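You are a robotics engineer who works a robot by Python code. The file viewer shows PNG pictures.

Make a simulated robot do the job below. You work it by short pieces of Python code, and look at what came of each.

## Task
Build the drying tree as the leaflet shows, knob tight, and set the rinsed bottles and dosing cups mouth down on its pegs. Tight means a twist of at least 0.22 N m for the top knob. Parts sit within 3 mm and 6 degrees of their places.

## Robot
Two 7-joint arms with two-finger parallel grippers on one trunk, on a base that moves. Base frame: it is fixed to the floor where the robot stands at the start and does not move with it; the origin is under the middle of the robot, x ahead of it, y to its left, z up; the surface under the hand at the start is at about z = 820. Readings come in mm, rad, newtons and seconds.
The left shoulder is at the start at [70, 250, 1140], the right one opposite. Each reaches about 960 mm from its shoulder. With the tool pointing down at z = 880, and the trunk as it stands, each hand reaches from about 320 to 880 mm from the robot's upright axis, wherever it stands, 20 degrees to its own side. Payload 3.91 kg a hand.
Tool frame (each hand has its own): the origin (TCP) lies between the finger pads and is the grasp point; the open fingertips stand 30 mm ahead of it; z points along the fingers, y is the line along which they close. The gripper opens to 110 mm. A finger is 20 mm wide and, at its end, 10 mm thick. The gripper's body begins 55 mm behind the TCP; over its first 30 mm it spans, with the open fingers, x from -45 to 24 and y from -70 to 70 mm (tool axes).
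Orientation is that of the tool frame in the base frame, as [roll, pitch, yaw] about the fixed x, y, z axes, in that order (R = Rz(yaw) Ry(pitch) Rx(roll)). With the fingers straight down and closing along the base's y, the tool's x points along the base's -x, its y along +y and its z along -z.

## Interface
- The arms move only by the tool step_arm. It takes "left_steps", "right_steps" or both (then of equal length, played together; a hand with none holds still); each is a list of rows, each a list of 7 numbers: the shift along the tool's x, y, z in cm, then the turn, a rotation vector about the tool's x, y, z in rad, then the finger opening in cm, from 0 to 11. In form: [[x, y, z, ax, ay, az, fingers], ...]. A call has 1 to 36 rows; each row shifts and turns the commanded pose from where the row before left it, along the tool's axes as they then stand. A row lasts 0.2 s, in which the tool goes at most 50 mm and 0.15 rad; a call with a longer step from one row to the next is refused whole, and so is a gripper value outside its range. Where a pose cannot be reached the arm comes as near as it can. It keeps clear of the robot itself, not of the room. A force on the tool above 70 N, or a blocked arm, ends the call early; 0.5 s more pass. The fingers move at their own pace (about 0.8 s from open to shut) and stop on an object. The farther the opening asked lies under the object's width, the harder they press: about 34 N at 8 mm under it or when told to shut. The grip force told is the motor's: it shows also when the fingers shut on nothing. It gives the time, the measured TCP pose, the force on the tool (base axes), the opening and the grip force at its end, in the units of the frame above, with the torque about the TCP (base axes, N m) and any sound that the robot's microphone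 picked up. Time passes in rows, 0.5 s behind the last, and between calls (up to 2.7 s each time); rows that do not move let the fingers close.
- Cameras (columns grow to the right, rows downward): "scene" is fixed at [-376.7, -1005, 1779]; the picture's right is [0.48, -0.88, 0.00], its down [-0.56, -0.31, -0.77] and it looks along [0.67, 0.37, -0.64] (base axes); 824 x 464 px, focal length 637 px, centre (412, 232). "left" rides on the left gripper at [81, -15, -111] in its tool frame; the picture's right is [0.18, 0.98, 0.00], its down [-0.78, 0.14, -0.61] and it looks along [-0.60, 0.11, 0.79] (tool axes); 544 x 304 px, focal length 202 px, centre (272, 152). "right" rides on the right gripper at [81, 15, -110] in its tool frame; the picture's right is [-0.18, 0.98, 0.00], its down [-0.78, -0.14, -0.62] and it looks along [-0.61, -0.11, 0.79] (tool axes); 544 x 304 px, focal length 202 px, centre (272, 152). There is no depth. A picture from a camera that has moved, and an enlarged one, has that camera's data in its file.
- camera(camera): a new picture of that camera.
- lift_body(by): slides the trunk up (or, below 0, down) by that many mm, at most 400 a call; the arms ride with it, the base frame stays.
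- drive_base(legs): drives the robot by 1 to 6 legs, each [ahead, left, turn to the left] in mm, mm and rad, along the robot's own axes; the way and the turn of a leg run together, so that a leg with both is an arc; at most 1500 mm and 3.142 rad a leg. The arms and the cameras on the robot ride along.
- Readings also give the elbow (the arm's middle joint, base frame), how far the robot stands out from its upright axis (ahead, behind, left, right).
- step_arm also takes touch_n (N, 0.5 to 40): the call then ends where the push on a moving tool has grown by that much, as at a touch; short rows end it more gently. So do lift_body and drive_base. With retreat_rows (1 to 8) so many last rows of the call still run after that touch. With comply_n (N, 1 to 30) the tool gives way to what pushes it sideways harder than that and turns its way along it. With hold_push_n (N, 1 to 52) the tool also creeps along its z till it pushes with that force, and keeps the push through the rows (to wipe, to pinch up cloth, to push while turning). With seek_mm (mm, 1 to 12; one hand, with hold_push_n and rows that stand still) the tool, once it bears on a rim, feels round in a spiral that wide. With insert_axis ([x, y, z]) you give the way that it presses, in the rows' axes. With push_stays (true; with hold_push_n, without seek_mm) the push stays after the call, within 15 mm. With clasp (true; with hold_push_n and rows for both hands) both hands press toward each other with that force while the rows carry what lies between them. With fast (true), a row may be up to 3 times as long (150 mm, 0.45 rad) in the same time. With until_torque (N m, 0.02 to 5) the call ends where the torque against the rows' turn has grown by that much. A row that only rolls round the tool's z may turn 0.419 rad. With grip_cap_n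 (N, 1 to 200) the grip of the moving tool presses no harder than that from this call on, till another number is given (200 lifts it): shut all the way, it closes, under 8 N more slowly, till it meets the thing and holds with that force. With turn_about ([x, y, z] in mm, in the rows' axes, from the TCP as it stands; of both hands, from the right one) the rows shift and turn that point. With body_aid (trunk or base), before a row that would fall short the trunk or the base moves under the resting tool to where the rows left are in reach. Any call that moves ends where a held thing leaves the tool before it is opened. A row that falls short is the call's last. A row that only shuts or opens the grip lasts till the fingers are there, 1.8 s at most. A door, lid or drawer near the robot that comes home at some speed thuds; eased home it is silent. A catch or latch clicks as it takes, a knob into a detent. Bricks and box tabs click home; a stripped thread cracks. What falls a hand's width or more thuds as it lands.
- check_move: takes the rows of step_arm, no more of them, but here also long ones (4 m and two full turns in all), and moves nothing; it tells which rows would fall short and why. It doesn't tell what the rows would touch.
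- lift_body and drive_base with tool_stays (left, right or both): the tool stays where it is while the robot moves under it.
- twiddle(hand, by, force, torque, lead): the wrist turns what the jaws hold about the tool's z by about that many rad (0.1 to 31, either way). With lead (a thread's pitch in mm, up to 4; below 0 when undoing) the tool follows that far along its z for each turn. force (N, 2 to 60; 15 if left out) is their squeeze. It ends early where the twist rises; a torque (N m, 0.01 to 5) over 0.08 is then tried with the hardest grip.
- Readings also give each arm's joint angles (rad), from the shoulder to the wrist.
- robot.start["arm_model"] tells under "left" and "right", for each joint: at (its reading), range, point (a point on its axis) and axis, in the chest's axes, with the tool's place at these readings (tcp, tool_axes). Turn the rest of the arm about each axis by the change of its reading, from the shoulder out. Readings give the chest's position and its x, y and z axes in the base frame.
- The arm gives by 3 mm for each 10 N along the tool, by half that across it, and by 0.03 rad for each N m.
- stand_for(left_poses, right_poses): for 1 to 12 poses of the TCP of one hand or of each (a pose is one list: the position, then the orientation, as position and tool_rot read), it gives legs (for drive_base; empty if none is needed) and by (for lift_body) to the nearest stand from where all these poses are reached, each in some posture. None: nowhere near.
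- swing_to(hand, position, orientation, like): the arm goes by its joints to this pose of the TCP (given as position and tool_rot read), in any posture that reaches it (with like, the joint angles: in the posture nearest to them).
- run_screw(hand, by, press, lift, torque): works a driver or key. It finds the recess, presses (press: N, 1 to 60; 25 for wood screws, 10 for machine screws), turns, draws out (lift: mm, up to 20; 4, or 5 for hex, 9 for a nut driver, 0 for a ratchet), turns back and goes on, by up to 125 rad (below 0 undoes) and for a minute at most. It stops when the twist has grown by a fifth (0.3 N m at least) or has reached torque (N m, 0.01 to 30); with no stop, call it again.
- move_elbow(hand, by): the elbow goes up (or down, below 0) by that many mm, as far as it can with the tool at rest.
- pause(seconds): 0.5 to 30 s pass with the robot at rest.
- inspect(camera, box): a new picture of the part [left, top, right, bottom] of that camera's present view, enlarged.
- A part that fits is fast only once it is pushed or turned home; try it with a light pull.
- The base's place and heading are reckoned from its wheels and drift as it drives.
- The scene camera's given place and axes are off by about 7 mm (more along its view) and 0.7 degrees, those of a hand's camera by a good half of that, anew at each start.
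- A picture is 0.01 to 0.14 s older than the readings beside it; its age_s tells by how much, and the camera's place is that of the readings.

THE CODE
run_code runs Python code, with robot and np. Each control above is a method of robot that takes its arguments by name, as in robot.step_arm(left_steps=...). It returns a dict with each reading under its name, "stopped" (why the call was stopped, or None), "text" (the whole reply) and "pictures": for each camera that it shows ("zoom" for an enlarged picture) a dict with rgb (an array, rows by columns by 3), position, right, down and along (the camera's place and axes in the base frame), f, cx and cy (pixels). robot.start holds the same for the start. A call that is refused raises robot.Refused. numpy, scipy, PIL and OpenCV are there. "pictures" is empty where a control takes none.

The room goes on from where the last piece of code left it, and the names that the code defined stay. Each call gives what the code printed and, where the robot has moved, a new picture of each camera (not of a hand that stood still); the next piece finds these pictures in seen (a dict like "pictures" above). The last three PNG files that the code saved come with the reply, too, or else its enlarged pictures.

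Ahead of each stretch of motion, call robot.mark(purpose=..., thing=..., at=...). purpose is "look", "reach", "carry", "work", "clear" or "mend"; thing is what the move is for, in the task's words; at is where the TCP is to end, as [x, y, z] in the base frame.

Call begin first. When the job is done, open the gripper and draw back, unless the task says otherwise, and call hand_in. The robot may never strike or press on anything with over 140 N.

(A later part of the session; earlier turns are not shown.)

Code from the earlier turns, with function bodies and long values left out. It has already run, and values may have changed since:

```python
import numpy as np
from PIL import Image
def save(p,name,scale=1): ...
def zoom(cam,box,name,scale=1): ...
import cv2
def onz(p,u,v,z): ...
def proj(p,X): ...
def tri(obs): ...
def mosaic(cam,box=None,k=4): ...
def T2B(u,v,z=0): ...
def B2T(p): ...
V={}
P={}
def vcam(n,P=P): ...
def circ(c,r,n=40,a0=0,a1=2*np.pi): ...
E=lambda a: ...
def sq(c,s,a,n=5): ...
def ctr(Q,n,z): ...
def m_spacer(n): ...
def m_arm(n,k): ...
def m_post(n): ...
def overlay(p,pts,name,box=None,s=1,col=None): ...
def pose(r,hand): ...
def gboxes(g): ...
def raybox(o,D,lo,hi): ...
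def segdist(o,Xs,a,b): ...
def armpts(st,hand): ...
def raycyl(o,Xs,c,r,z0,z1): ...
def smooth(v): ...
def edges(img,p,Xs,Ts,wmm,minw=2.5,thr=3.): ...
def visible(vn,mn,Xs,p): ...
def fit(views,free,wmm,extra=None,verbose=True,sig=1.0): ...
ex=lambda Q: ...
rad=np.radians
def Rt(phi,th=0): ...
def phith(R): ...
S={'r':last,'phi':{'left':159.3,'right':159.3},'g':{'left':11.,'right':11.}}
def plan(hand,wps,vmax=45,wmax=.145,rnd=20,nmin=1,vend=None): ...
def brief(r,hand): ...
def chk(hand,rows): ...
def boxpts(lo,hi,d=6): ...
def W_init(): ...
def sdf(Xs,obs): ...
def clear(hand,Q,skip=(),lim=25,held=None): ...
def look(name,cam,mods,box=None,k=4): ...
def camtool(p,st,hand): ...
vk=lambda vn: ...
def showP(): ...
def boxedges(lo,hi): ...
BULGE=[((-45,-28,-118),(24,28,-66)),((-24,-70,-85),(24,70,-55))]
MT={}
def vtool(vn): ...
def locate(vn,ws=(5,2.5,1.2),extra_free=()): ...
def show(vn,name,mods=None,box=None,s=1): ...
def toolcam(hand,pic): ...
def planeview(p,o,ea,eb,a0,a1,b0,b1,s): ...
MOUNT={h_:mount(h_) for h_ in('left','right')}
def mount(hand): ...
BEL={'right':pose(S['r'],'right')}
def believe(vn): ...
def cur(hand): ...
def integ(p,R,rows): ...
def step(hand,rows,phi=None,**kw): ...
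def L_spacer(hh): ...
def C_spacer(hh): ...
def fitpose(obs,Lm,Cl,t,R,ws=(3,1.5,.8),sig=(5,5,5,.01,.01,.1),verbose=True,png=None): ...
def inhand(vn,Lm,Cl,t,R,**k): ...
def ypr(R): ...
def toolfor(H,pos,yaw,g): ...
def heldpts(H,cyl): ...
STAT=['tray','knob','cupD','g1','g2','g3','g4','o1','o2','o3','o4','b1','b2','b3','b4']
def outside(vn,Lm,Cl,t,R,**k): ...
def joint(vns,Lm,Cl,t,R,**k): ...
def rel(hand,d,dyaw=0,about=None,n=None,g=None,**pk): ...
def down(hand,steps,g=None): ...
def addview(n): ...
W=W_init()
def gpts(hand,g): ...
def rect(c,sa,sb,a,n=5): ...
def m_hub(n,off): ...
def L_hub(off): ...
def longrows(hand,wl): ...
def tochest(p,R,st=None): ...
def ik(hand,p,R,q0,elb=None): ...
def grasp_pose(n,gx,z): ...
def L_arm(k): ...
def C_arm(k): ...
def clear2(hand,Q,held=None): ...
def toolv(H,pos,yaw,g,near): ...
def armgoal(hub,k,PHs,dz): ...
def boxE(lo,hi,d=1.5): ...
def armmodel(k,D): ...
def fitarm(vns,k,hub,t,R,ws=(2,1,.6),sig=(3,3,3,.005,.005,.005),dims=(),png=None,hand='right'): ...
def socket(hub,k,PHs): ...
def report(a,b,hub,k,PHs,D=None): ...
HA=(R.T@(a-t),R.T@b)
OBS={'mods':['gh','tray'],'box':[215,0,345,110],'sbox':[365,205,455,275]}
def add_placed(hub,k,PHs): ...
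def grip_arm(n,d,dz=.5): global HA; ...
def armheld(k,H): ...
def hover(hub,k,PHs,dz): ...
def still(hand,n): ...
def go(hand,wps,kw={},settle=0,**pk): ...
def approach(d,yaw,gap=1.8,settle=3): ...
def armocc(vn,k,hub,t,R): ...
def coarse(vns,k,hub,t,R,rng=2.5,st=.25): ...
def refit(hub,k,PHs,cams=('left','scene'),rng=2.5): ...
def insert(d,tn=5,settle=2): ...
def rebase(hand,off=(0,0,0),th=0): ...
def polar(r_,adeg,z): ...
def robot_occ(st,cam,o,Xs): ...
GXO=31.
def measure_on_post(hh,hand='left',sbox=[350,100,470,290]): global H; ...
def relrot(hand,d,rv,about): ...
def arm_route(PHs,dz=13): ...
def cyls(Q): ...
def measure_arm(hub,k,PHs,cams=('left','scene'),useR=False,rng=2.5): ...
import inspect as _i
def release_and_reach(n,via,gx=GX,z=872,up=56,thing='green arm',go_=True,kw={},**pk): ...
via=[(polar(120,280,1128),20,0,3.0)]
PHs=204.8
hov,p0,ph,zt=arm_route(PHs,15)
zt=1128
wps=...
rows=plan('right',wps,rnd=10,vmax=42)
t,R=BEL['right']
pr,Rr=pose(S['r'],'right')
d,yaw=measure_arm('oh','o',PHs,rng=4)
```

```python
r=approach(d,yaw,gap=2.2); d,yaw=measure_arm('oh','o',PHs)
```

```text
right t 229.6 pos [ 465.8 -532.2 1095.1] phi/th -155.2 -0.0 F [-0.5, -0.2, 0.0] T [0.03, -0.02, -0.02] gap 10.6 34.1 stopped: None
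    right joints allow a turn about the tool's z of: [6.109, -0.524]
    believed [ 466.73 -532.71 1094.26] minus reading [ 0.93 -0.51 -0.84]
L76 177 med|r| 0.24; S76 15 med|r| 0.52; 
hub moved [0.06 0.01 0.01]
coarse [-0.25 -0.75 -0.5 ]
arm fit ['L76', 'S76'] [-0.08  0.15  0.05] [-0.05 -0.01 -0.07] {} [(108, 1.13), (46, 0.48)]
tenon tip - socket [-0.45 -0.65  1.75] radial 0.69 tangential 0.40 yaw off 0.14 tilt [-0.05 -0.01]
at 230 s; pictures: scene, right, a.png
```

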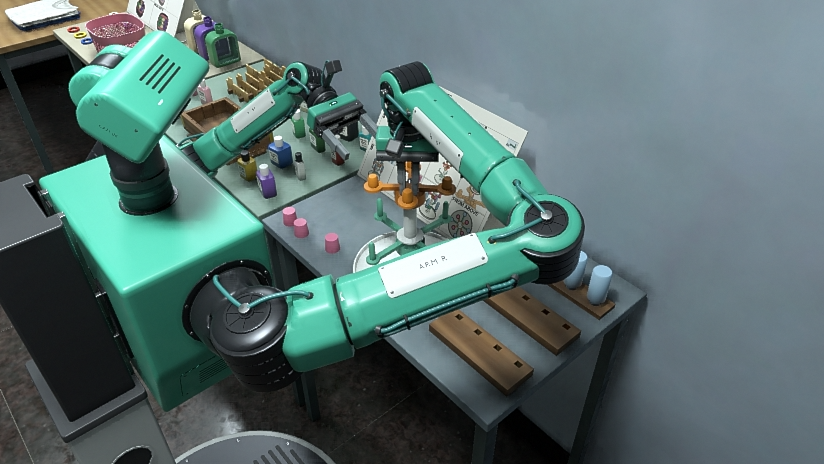

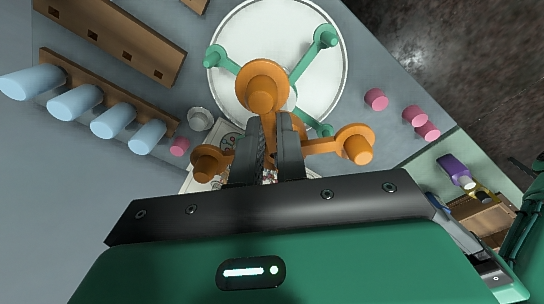

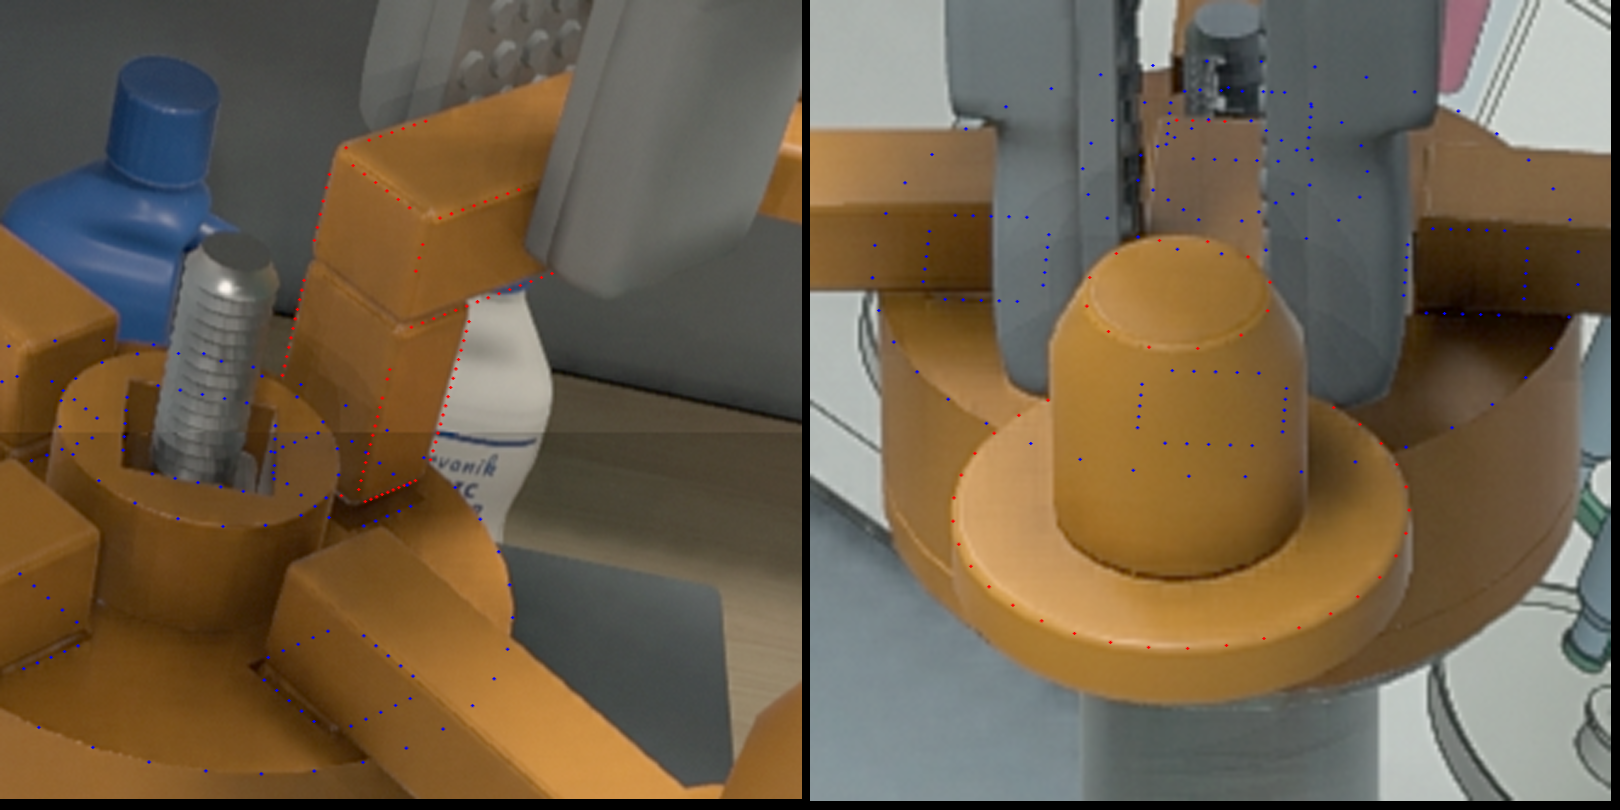

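```python
r=insert(d*[.8,.8,1],settle=2); d,yaw=measure_arm('oh','o',PHs,rng=3.5)
```

```text
right t 233.8 pos [ 467.1 -531.  1075.7] phi/th -155.3 -0.1 F [0.0, -1.1, 4.3] T [-0.02, -0.04, -0.02] gap 10.6 34.3 stopped: None
    right joints allow a turn about the tool's z of: [6.109, -0.524]
    believed [ 466.71 -532.84 1073.16] minus reading [-0.39 -1.84 -2.54]
L77 174 med|r| 0.27; S77 14 med|r| 0.49; 
hub moved [-0.37 -0.09 -0.17]
coarse [-1.    0.    2.75]
arm fit ['L77', 'S77'] [ 0.08 -0.08 -0.04] [-0.06 -0.12 -0.06] {} [(46, 0.9), (42, 0.41)]
tenon tip - socket [ -0.54  -0.11 -16.19] radial 0.54 tangential -0.13 yaw off 0.32 tilt [-0.06 -0.12]
at 234 s; pictures: scene, right, a.png
```

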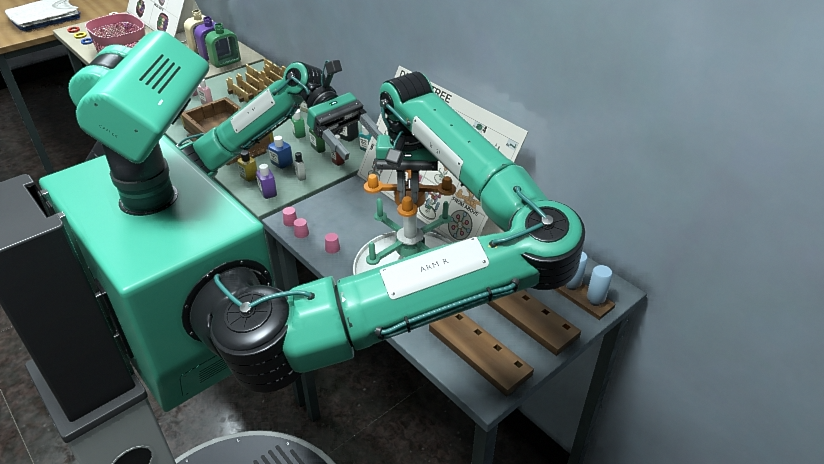

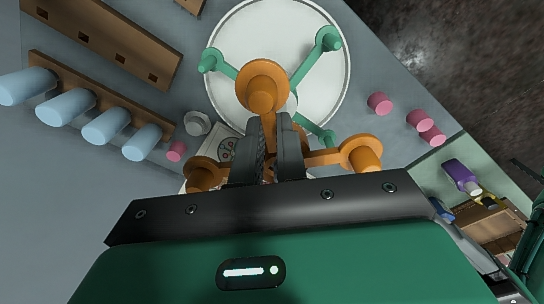

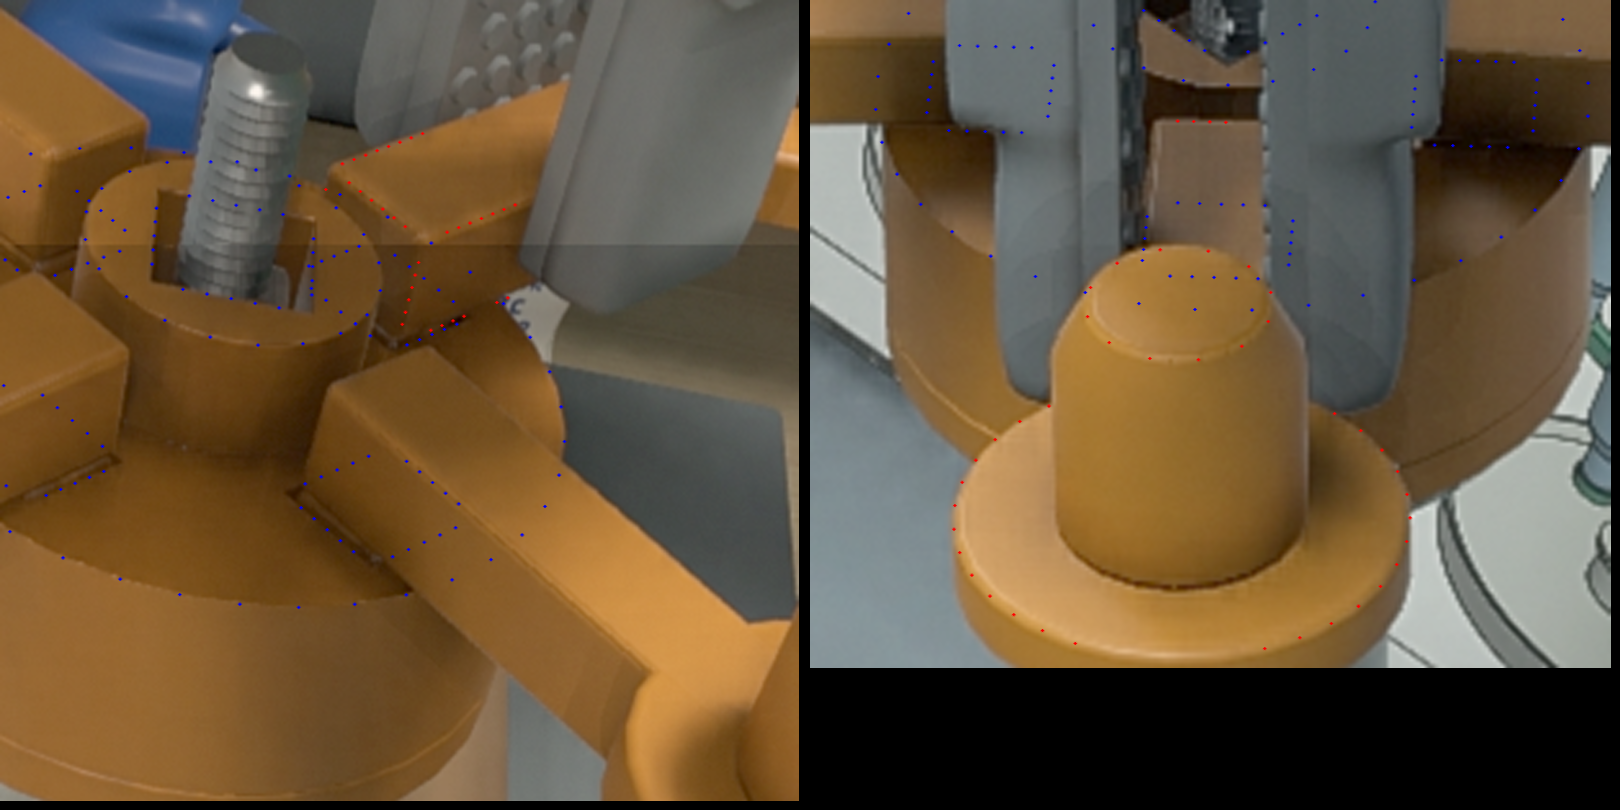

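```python
add_placed('oh','o',PHs);rebase('right',(0,0,0))
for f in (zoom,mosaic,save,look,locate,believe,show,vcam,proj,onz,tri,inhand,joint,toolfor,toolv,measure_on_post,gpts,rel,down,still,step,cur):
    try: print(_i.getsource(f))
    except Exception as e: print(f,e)
print({k:round(v,2) for k,v in P.items() if k.startswith(('knob','b','cup','post','oh','tray'))})
print(W.keys())
```

```text
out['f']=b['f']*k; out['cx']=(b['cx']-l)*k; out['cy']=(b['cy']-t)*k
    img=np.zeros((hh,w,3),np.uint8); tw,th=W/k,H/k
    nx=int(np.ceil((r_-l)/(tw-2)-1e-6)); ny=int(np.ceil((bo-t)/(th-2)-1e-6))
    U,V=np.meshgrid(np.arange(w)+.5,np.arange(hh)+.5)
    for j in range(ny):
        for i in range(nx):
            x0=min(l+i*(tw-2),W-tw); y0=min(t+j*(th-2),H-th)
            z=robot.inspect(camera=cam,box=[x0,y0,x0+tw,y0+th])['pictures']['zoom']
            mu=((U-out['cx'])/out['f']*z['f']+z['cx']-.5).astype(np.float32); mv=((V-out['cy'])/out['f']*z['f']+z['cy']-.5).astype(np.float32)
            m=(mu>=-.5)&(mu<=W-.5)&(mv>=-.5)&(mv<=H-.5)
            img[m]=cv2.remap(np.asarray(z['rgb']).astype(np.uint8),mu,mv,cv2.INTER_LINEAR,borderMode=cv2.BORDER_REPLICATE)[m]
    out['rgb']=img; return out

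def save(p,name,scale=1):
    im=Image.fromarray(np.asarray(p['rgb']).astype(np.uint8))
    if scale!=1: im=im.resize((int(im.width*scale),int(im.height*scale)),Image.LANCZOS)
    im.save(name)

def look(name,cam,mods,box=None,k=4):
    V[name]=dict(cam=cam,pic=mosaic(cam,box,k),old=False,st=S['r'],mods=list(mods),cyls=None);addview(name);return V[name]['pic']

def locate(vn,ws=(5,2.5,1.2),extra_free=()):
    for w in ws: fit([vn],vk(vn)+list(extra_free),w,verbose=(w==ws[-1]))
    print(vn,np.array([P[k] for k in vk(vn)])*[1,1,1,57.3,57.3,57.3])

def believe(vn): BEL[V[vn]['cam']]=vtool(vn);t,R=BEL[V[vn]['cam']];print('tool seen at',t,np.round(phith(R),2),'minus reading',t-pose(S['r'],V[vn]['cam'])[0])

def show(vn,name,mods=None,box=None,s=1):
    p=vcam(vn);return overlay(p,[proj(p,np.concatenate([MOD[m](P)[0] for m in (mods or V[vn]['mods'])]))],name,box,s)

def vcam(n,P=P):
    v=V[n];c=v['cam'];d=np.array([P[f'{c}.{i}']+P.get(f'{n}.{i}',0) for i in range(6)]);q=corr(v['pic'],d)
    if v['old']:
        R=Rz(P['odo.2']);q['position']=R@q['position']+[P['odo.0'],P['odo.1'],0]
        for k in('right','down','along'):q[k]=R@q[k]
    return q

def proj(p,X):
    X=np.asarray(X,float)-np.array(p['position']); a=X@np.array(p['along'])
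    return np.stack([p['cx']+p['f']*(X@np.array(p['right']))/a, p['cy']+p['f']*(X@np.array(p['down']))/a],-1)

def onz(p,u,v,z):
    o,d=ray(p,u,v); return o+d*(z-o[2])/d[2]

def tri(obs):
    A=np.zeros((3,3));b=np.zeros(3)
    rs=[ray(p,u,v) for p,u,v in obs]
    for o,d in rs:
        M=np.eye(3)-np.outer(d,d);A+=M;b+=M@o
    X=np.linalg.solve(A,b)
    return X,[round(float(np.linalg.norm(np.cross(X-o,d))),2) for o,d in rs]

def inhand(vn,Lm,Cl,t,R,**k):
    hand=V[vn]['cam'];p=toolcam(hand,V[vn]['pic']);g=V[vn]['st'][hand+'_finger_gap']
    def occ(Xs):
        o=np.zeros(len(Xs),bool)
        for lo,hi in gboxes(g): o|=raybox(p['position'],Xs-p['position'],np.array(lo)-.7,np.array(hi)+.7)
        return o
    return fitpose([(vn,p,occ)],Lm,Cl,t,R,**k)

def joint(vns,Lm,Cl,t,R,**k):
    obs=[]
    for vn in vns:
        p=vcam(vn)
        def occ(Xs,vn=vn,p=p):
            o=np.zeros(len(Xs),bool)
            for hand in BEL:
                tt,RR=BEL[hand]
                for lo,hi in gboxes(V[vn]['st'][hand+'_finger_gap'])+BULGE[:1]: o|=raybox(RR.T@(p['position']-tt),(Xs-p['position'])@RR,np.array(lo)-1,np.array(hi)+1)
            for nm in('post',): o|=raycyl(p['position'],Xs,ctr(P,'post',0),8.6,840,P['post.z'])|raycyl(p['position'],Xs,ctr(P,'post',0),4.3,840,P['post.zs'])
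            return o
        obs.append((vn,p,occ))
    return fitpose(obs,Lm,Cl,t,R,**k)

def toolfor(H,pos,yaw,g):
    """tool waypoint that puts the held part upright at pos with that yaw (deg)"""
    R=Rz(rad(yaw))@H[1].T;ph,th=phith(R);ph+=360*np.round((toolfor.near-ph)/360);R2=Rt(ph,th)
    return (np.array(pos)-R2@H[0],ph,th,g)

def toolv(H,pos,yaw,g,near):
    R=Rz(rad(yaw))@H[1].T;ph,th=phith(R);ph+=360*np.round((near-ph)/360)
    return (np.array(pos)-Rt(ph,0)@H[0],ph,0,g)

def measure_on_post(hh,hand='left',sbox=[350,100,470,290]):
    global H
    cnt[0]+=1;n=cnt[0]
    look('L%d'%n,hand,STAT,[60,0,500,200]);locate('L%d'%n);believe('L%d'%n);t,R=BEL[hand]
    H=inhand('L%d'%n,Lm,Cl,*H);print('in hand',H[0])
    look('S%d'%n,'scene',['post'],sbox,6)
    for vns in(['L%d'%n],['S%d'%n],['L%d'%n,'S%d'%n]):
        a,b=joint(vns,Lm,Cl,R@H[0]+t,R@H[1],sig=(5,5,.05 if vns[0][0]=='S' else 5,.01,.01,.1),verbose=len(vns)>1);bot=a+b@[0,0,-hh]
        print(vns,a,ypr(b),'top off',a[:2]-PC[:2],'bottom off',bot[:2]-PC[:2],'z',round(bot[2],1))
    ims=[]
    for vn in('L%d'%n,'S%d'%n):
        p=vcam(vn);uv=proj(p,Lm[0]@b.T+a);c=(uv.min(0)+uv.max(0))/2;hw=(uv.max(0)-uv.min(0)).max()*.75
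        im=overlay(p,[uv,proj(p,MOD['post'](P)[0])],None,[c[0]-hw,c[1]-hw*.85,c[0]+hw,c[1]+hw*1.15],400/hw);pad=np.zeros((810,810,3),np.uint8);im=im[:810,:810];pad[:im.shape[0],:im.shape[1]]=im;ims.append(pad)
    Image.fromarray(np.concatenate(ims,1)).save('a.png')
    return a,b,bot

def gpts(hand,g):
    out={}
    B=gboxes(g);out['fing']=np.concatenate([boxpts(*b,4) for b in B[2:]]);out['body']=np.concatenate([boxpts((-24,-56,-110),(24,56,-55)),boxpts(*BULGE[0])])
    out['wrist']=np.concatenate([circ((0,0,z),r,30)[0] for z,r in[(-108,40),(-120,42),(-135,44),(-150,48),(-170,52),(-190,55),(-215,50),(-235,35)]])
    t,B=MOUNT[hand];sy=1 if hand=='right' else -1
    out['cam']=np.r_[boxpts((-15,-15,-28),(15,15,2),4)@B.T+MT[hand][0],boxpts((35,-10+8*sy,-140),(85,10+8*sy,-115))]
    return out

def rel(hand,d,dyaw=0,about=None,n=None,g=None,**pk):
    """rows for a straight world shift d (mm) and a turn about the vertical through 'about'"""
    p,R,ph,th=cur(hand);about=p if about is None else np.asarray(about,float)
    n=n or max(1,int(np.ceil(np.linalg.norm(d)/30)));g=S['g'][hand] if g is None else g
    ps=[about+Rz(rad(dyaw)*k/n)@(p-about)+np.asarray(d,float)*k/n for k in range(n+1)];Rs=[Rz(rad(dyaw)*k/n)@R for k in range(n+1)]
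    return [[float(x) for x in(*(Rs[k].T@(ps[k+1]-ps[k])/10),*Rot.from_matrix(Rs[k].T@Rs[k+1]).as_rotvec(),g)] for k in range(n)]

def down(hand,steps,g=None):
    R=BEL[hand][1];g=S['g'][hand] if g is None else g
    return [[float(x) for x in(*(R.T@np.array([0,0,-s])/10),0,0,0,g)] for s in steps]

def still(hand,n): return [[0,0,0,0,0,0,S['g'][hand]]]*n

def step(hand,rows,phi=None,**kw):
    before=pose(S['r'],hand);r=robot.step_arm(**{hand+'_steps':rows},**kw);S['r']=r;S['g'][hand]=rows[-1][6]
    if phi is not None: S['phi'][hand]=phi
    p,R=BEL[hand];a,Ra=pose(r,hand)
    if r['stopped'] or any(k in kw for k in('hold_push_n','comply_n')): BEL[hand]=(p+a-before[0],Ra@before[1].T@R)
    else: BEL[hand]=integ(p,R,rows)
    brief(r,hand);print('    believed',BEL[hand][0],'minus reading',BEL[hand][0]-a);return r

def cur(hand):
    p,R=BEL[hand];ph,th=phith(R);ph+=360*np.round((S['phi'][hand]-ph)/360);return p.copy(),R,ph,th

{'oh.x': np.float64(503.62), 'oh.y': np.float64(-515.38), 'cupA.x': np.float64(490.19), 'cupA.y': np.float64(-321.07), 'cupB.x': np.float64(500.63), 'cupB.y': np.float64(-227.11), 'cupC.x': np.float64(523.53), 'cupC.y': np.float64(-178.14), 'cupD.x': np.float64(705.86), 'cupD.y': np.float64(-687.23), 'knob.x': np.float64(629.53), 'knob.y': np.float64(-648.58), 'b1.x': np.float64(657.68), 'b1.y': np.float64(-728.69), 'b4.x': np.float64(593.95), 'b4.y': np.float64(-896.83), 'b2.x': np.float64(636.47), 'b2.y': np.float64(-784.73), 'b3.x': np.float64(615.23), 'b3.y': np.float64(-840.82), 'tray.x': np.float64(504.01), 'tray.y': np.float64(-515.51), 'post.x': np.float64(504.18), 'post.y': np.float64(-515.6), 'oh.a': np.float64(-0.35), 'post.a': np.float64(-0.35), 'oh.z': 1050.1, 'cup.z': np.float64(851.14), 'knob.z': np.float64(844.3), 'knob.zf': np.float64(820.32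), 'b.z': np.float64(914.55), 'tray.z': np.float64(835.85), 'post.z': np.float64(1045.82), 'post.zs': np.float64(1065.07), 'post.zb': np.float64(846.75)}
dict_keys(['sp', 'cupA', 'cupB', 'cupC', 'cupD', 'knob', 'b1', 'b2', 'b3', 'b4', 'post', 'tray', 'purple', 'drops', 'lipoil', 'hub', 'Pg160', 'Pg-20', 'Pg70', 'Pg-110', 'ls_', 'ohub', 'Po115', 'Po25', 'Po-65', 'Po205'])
at 234 s; pictures: none, as the robot has not moved
```

```python
def crop(vn,X,hw_mm,size=530,curves=None):
    p=vcam(vn);c=proj(p,X);dist=(np.array(X)-p['position'])@p['along'];hw=hw_mm/dist*p['f']
    M=np.array([[size/2/hw,0,size/2-c[0]*size/2/hw],[0,size/2/hw,size/2-c[1]*size/2/hw]])
    M2=M.copy();M2[:,2]+=.5*M[0,0]-.5
    im=cv2.warpAffine(np.asarray(p['rgb']).astype(np.uint8),M2,(size,size),flags=cv2.INTER_CUBIC)
    if curves is not None:
        for j,cv_ in enumerate(curves):
            uv=proj(p,cv_)@M[:,:2].T+M[:,2]
            for u,v in uv:
                if 0<=u<size and 0<=v<size: cv2.circle(im,(int(u),int(v)),1,[(255,0,0),(0,0,255),(0,200,0),(255,0,255)][j%4],-1)
    return im
look('K1','right',STAT,[140,80,260,190],6);locate('K1')
kc=ctr(P,'knob',832)
ims=[crop(v,kc,42) for v in ('R68','R69','R73','R74','K1','R62')]
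Image.fromarray(np.concatenate([np.concatenate(ims[:3],1),np.concatenate(ims[3:],1)],0)).save('a.png')
print([k for k in V if V[k]['cam']=='scene'][:12])
```

```text
K1 81 med|r| 0.22; 
K1 [-1.24 -0.21  1.05  0.05 -0.01 -0.07]
['scene0', 'scene1', 'S2', 'S5', 'S6', 'S7', 'S8', 'S9', 'S12', 'S13', 'S14', 'S15']
at 234 s; pictures: a.png
```

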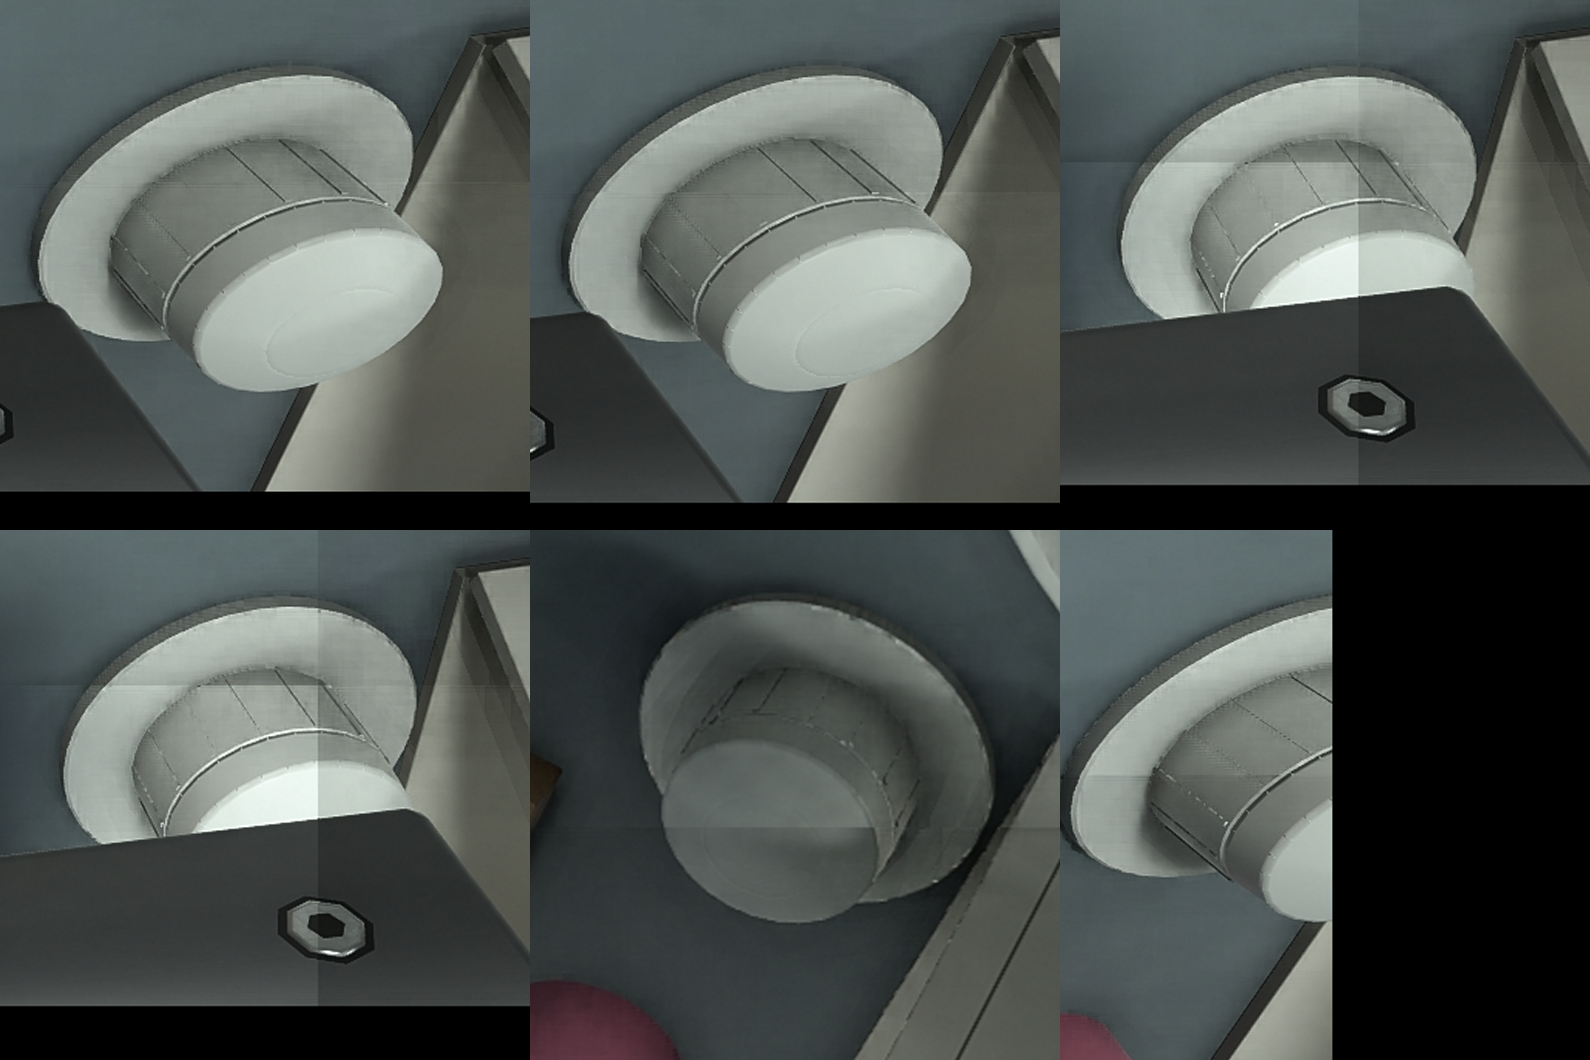

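```python
print({k:round(v,2) for k,v in P.items() if 'kn' in k or 'cup' in k or k.startswith('b.') or k.startswith('r.')})
for zt_,rt_,zs_ in [(845,16,837),]:
    cs=[circ(ctr(P,'knob',zt_),rt_,60)[0],circ(ctr(P,'knob',zs_),rt_,60)[0],circ(ctr(P,'knob',820.3),rt_,60)[0],circ(ctr(P,'knob',820.3),28,60)[0]]
    ims=[crop(v,kc,42,curves=cs) for v in ('R68','R73','K1')]
    ims2=[crop(v,kc,42,curves=cs) for v in ('scene1','R69','R74')]
Image.fromarray(np.concatenate([np.concatenate(ims,1),np.concatenate(ims2,1)],0)).save('a.png')
```

```text
{'cupA.x': np.float64(490.19), 'cupA.y': np.float64(-321.07), 'cupB.x': np.float64(500.63), 'cupB.y': np.float64(-227.11), 'cupC.x': np.float64(523.53), 'cupC.y': np.float64(-178.14), 'cupD.x': np.float64(705.86), 'cupD.y': np.float64(-687.23), 'knob.x': np.float64(629.53), 'knob.y': np.float64(-648.58), 'cup.z': np.float64(851.14), 'knob.z': np.float64(844.3), 'knob.zf': np.float64(820.32), 'b.z': np.float64(914.55), 'r.fl': np.float64(27.87), 'r.hub': np.float64(30.89), 'r.boss': np.float64(12.38), 'r.sock': np.float64(20.98), 'r.cup': np.float64(14.52), 'r.knob': np.float64(15.0), 'r.gd': np.float64(13.72), 'r.od': np.float64(18.79), 'r.gt': np.float64(3.46), 'r.ot': np.float64(7.61), 'r.bt': np.float64(17.14), 'r.tray': np.float64(124.2), 'r.stud': np.float64(3.79)}
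at 234 s; pictures: a.png
```

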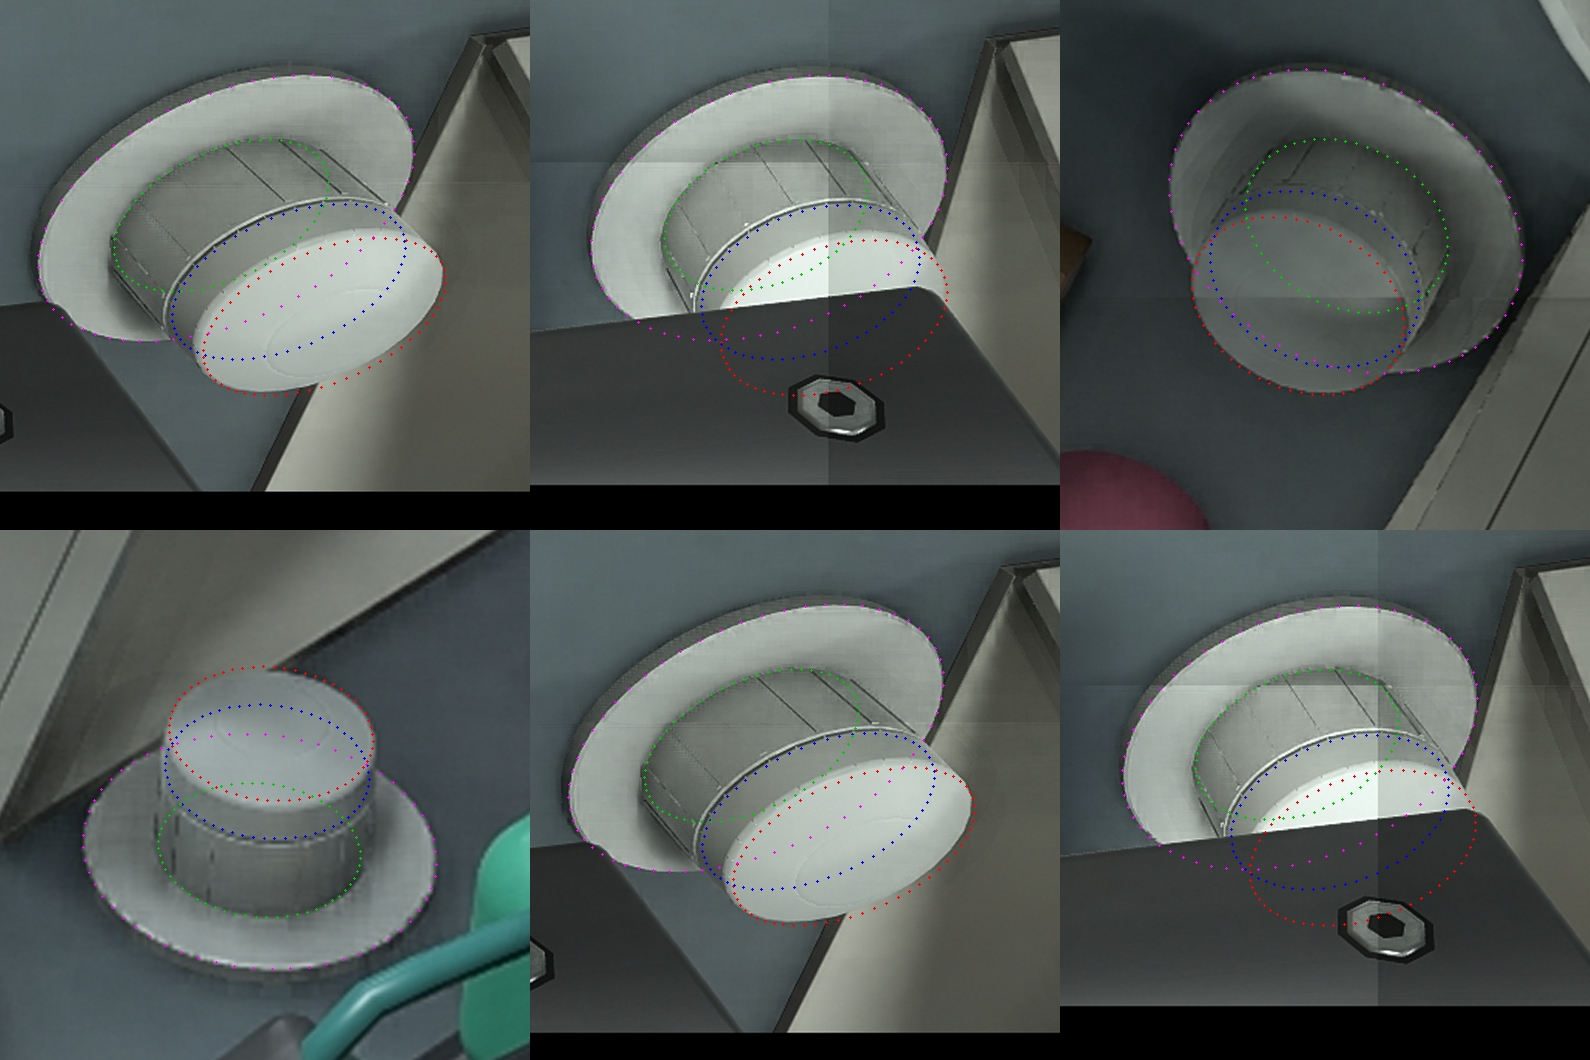

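```python
ss=np.linspace(0,290,60)
edge=np.array([T2B(787+s*np.sin(rad(28)),-357,822+s*np.cos(rad(28))) for s in ss]);bot=np.array([T2B(787,v,822) for v in np.linspace(-357,-200,40)])
look('SK','scene',[],[440,110,560,290],6)
ims=[crop(v,T2B(815,-357,870),110,800,curves=[edge,bot]) for v in ('R73','scene1')]
Image.fromarray(np.concatenate(ims,1)).save('a.png')
ims=[crop(v,T2B(815,-357,870),110,800,curves=[edge,bot]) for v in ('R68','R64')]
Image.fromarray(np.concatenate(ims,1)).save('b.png')
print(W['knob'],W['b1'],W['cupD'],B2T(ctr(P,'knob',844)))
print(gboxes(46))
for ph in range(30,300,10):
    print(ph,end=' ');clear('right',[[*ctr(P,'knob',858),ph,0,4.4]],skip=('knob',),lim=30)
```

```text
[(array([ 629.53, -648.58,    0.  ]), 28, 816.3, 846)] [(array([ 657.68, -728.69,    0.  ]), 20, 816.3, 914)] [(array([ 705.86, -687.23,    0.  ]), 15, 816.3, 851.2), (array([ 705.86, -687.23,    0.  ]), 17.5, 816.3, 830)] [ 816.12 -388.47  844.  ]
[((-24, -62, -108), (24, 62, -55)), ((-42, -42, -200), (42, 42, -108)), ((-10, 23.0, 3), (10, 33.0, 30)), ((-10, 23.0, -40), (10, 40.0, 3)), ((-13, 21.0, -75), (13, 43.0, -40)), ((-10, -33.0, 3), (10, -23.0, 30)), ((-10, -40.0, -40), (10, -23.0, 3)), ((-13, -43.0, -75), (13, -21.0, -40))]
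30 clearance {('fing', 'b1'): (21.5, 0.0), ('fing', 'tray'): (24.3, 0.0), ('fing', 'table'): (11.7, 0.0), ('fing', 'leaflet'): (2.4, 0.0), ('body', 'b1'): (7.6, 0.0), ('body', 'leaflet'): (8.0, 0.0), ('wrist', 'leaflet'): (12.1, 0.0), ('cam', 'leaflet'): (-31.7, 0.0)}
40 clearance {('fing', 'b1'): (21.1, 0.0), ('fing', 'tray'): (25.4, 0.0), ('fing', 'table'): (11.7, 0.0), ('fing', 'leaflet'): (6.0, 0.0), ('body', 'b1'): (4.2, 0.0), ('body', 'Pg-20'): (28.6, 0.0), ('body', 'leaflet'): (9.6, 0.0), ('wrist', 'leaflet'): (11.4, 0.0), ('cam', 'leaflet'): (-24.3, 0.0)}
50 clearance {('fing', 'b1'): (23.4, 0.0), ('fing', 'tray'): (24.9, 0.0), ('fing', 'table'): (11.7, 0.0), ('fing', 'leaflet'): (10.3, 0.0), ('body', 'b1'): (5.7, 0.0), ('body', 'leaflet'): (9.9, 0.0), ('wrist', 'leaflet'): (11.4, 0.0), ('cam', 'leaflet'): (-13.9, 0.0)}
60 clearance {('fing', 'b1'): (27.9, 0.0), ('fing', 'tray'): (24.2, 0.0), ('fing', 'table'): (11.7, 0.0), ('fing', 'leaflet'): (15.3, 0.0), ('body', 'b1'): (12.4, 0.0), ('body', 'leaflet'): (8.1, 0.0), ('wrist', 'leaflet'): (12.7, 0.0), ('cam', 'leaflet'): (-1.8, 0.0)}
70 clearance {('fing', 'tray'): (24.7, 0.0), ('fing', 'table'): (11.7, 0.0), ('fing', 'leaflet'): (17.2, 0.0), ('body', 'b1'): (16.5, 0.0), ('body', 'leaflet'): (6.1, 0.0), ('wrist', 'leaflet'): (13.5, 0.0), ('cam', 'leaflet'): (11.4, 0.0)}
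80 clearance {('fing', 'tray'): (26.5, 0.0), ('fing', 'table'): (11.7, 0.0), ('fing', 'leaflet'): (10.1, 0.0), ('body', 'b1'): (15.7, 0.0), ('body', 'leaflet'): (-3.2, 0.0), ('wrist', 'leaflet'): (12.7, 0.0), ('cam', 'leaflet'): (25.5, 0.0)}
90 clearance {('fing', 'tray'): (29.4, 0.0), ('fing', 'table'): (11.7, 0.0), ('fing', 'leaflet'): (3.6, 0.0), ('body', 'b1'): (18.1, 0.0), ('body', 'leaflet'): (-11.5, 0.0), ('wrist', 'leaflet'): (12.1, 0.0), ('cam', 'Pg-20'): (27.5, 0.0)}
100 clearance {('fing', 'table'): (11.7, 0.0), ('fing', 'leaflet'): (-2.0, 0.0), ('body', 'b1'): (21.3, 0.0), ('body', 'leaflet'): (-14.9, 0.0), ('wrist', 'leaflet'): (11.4, 0.0), ('cam', 'Pg-20'): (11.1, 0.0)}
110 clearance {('fing', 'table'): (11.7, 0.0), ('fing', 'leaflet'): (-6.7, 0.0), ('body', 'b1'): (22.3, 0.0), ('body', 'leaflet'): (-13.8, 0.0), ('wrist', 'leaflet'): (11.4, 0.0), ('cam', 'Pg-20'): (0.4, 0.0)}
120 clearance {('fing', 'table'): (11.7, 0.0), ('fing', 'leaflet'): (-7.4, 0.0), ('body', 'b1'): (21.0, 0.0), ('body', 'leaflet'): (-12.7, 0.0), ('wrist', 'leaflet'): (12.7, 0.0), ('cam', 'Pg-20'): (1.5, 0.0)}
130 clearance {('fing', 'table'): (11.7, 0.0), ('fing', 'leaflet'): (-8.4, 0.0), ('body', 'b1'): (17.6, 0.0), ('body', 'leaflet'): (-12.3, 0.0), ('wrist', 'leaflet'): (13.5, 0.0), ('cam', 'Pg-20'): (1.9, 0.0)}
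140 clearance {('fing', 'table'): (11.7, 0.0), ('fing', 'leaflet'): (-9.6, 0.0), ('body', 'b1'): (15.6, 0.0), ('body', 'leaflet'): (-14.5, 0.0), ('wrist', 'leaflet'): (12.7, 0.0), ('cam', 'Pg-20'): (16.8, 0.0)}
150 clearance {('fing', 'table'): (11.7, 0.0), ('fing', 'leaflet'): (-9.0, 0.0), ('body', 'b1'): (16.8, 0.0), ('body', 'leaflet'): (-12.1, 0.0), ('wrist', 'leaflet'): (12.1, 0.0)}
160 clearance {('fing', 'b1'): (27.2, 0.0), ('fing', 'table'): (11.7, 0.0), ('fing', 'leaflet'): (-8.6, 0.0), ('body', 'b1'): (11.4, 0.0), ('body', 'leaflet'): (-4.0, 0.0), ('wrist', 'leaflet'): (11.4, 0.0)}
170 clearance {('fing', 'b1'): (22.9, 0.0), ('fing', 'table'): (11.7, 0.0), ('fing', 'leaflet'): (-9.7, 0.0), ('body', 'b1'): (5.2, 0.0), ('body', 'Pg-20'): (29.1, 0.0), ('body', 'leaflet'): (-5.2, 0.0), ('wrist', 'leaflet'): (11.4, 0.0)}
180 clearance {('fing', 'b1'): (21.0, 0.0), ('fing', 'tray'): (28.3, 0.0), ('fing', 'table'): (11.7, 0.0), ('fing', 'leaflet'): (-6.5, 0.0), ('body', 'b1'): (4.5, 0.0), ('body', 'Pg-20'): (29.0, 0.0), ('body', 'leaflet'): (-6.5, 0.0), ('wrist', 'leaflet'): (12.7, 0.0)}
190 clearance {('fing', 'b1'): (21.8, 0.0), ('fing', 'tray'): (25.8, 0.0), ('fing', 'table'): (11.7, 0.0), ('fing', 'leaflet'): (-2.3, 0.0), ('body', 'b1'): (7.8, 0.0), ('body', 'leaflet'): (-5.1, 0.0), ('wrist', 'leaflet'): (13.5, 0.0)}
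200 clearance {('fing', 'b1'): (22.9, 0.0), ('fing', 'tray'): (24.4, 0.0), ('fing', 'table'): (11.7, 0.0), ('fing', 'leaflet'): (-0.4, 0.0), ('body', 'b1'): (8.9, 0.0), ('body', 'leaflet'): (-2.7, 0.0), ('wrist', 'leaflet'): (12.7, 0.0)}
210 clearance {('fing', 'b1'): (21.5, 0.0), ('fing', 'tray'): (24.3, 0.0), ('fing', 'table'): (11.7, 0.0), ('fing', 'leaflet'): (2.4, 0.0), ('body', 'b1'): (7.6, 0.0), ('body', 'leaflet'): (-2.2, 0.0), ('wrist', 'leaflet'): (12.1, 0.0)}
220 clearance {('fing', 'b1'): (21.1, 0.0), ('fing', 'tray'): (25.4, 0.0), ('fing', 'table'): (11.7, 0.0), ('fing', 'leaflet'): (6.0, 0.0), ('body', 'b1'): (4.2, 0.0), ('body', 'Pg-20'): (28.6, 0.0), ('body', 'leaflet'): (-4.1, 0.0), ('wrist', 'leaflet'): (11.4, 0.0)}
230 clearance {('fing', 'b1'): (23.4, 0.0), ('fing', 'tray'): (24.9, 0.0), ('fing', 'table'): (11.7, 0.0), ('fing', 'leaflet'): (10.3, 0.0), ('body', 'b1'): (5.7, 0.0), ('body', 'leaflet'): (-4.6, 0.0), ('wrist', 'leaflet'): (11.4, 0.0)}
240 clearance {('fing', 'b1'): (27.9, 0.0), ('fing', 'tray'): (24.2, 0.0), ('fing', 'table'): (11.7, 0.0), ('fing', 'leaflet'): (15.3, 0.0), ('body', 'b1'): (12.4, 0.0), ('body', 'leaflet'): (-8.8, 0.0), ('wrist', 'leaflet'): (12.7, 0.0)}
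250 clearance {('fing', 'tray'): (24.7, 0.0), ('fing', 'table'): (11.7, 0.0), ('fing', 'leaflet'): (17.2, 0.0), ('body', 'b1'): (21.7, 0.0), ('body', 'leaflet'): (-2.3, 0.0), ('wrist', 'leaflet'): (13.5, 0.0)}
260 clearance {('fing', 'tray'): (26.5, 0.0), ('fing', 'table'): (11.7, 0.0), ('fing', 'leaflet'): (10.1, 0.0), ('body', 'leaflet'): (-3.2, 0.0), ('wrist', 'leaflet'): (12.7, 0.0)}
270 clearance {('fing', 'tray'): (29.4, 0.0), ('fing', 'table'): (11.7, 0.0), ('fing', 'leaflet'): (3.6, 0.0), ('body', 'leaflet'): (-11.5, 0.0), ('wrist', 'leaflet'): (12.1, 0.0)}
280 clearance {('fing', 'table'): (11.7, 0.0), ('fing', 'leaflet'): (-2.0, 0.0), ('body', 'leaflet'): (-14.9, 0.0), ('wrist', 'leaflet'): (11.4, 0.0)}
290 clearance {('fing', 'table'): (11.7, 0.0), ('fing', 'leaflet'): (-6.7, 0.0), ('body', 'leaflet'): (-13.8, 0.0), ('wrist', 'leaflet'): (11.4, 0.0)}
at 234 s; pictures: a.png, b.png
```

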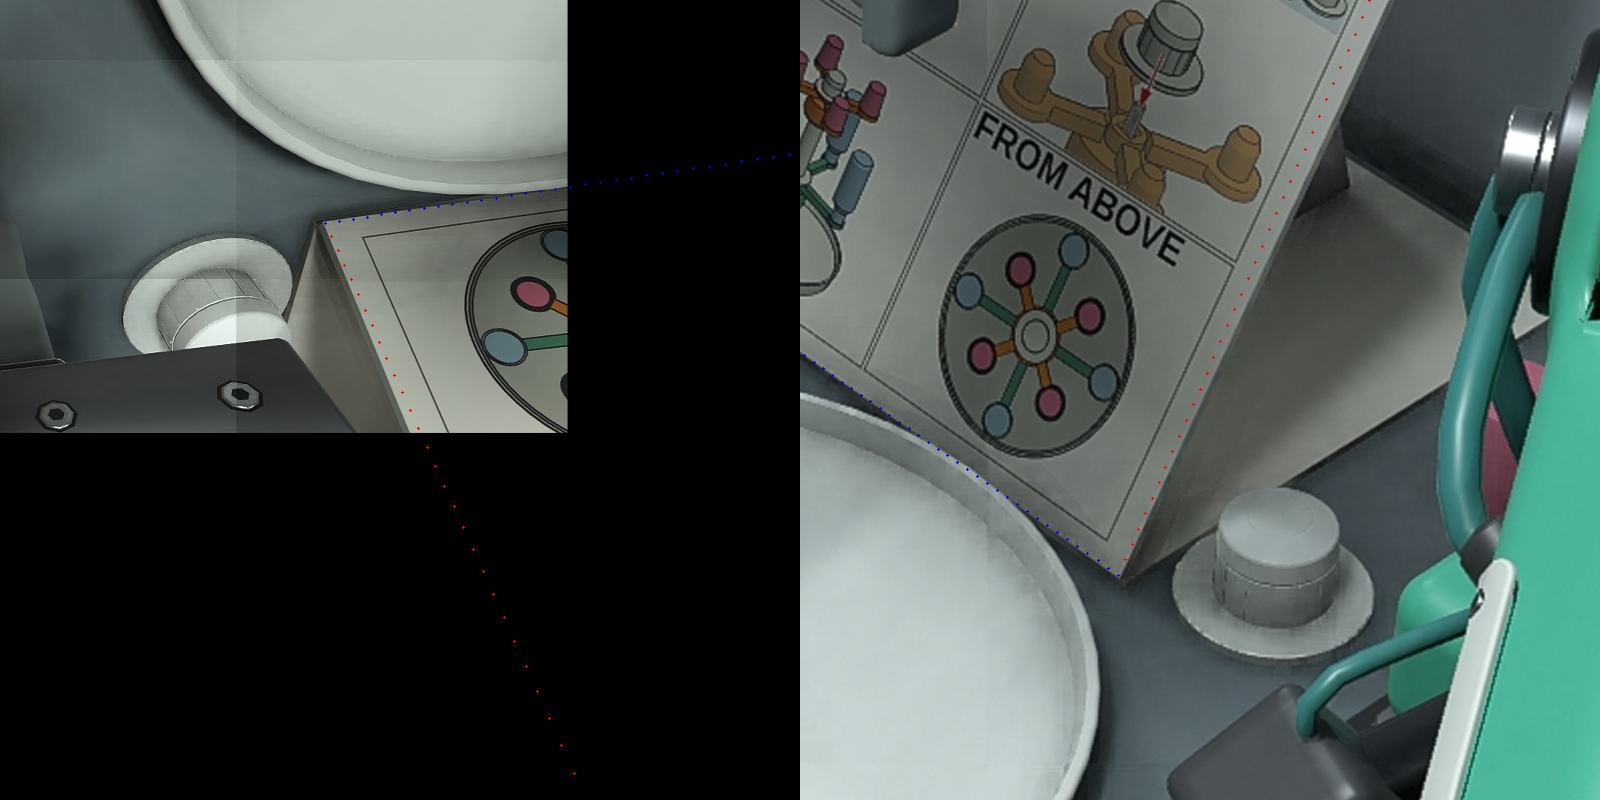

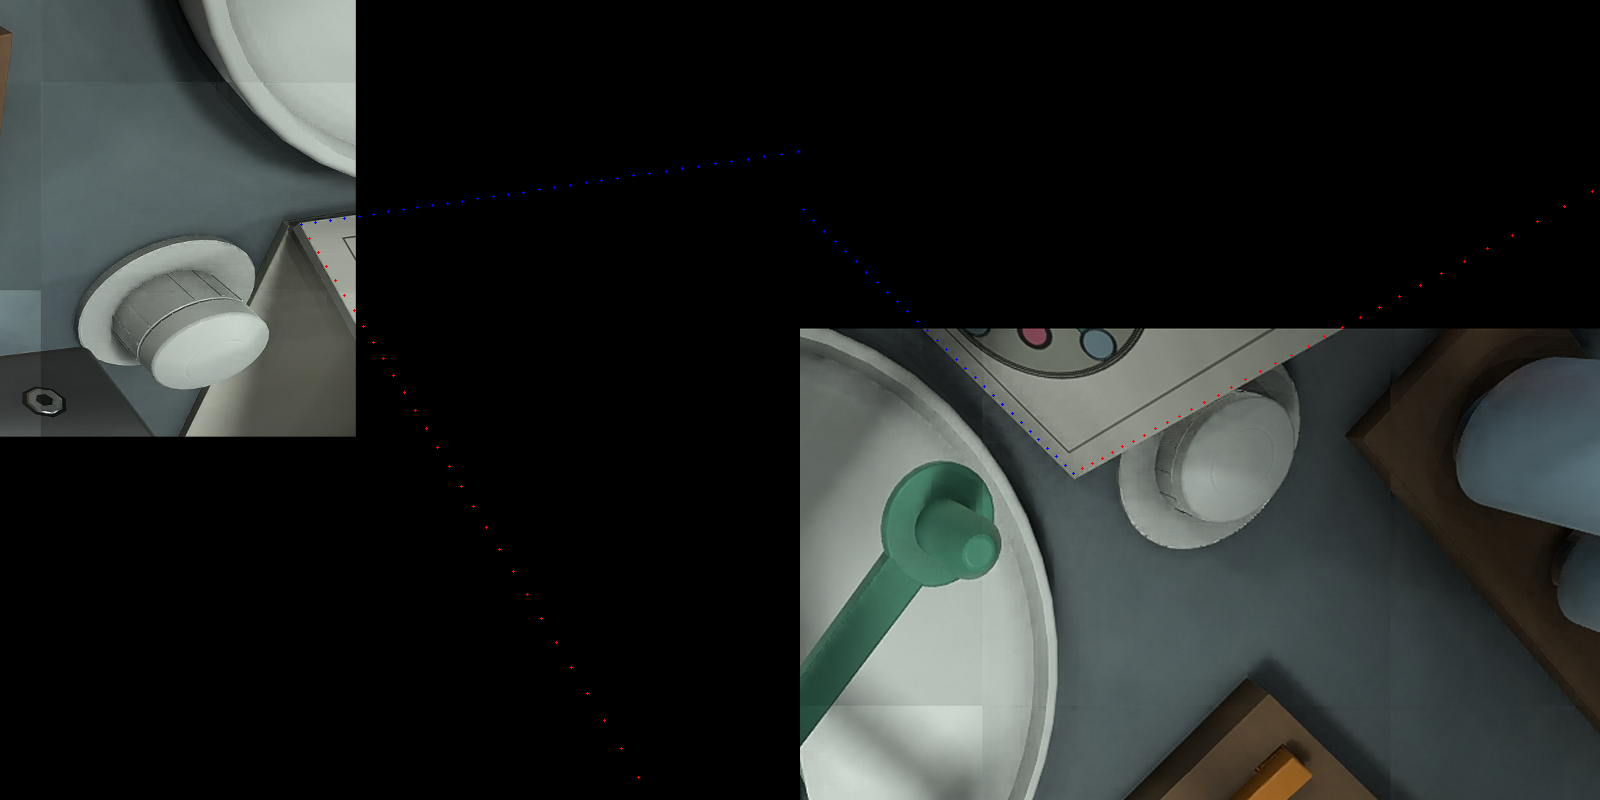

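```python
look('SG','scene',[],[300,60,470,210],6)
def boxedges(lo,hi,n=12):
    o=[]
    for ax in range(3):
        for i in (0,1):
            for j in (0,1):
                p=np.zeros((n,3));p[:,ax]=np.linspace(lo[ax],hi[ax],n);a,b=[x for x in range(3) if x!=ax];p[:,a]=(lo,hi)[i][a];p[:,b]=(lo,hi)[j][b];o.append(p)
    return np.concatenate(o)
def handcurves(hand,t,R):
    B=MOUNT[hand][1];sy=1 if hand=='right' else -1
    return [x@R.T+t for x in(boxedges((-15,-15,-28),(15,15,2))@B.T+MT[hand][0],boxedges((35,-10+8*sy,-140),(85,10+8*sy,-115)),boxedges((-24,-56,-110),(24,56,-55),20),boxedges(*BULGE[0]))]
t,R=BEL['right'];a=crop('SG',t+R@[30,0,-90],110,800,handcurves('right',t,R))
t,R=BEL['left'];b=crop('SG',t+R@[30,0,-90],110,800,handcurves('left',t,R))
Image.fromarray(np.concatenate([a,b],1)).save('a.png')
print(MT['right'],BULGE)
ims=[]
for vn in ('S72','S61'):
    print(V[vn]['pic']['rgb'].shape)
print(OBS)
```

```text
(array([  81. ,   14. , -110.3]), array([[-0.18, -0.78, -0.61],
       [ 0.98, -0.14, -0.11],
       [ 0.  , -0.62,  0.79]])) [((-45, -28, -118), (24, 28, -66)), ((-24, -70, -85), (24, 70, -55))]
(450, 540, 3)
(450, 540, 3)
{'mods': ['oh', 'tray', 'b1', 'b2', 'b3'], 'box': [150, 0, 335, 150], 'sbox': [365, 140, 455, 215]}
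at 234 s; pictures: a.png
```

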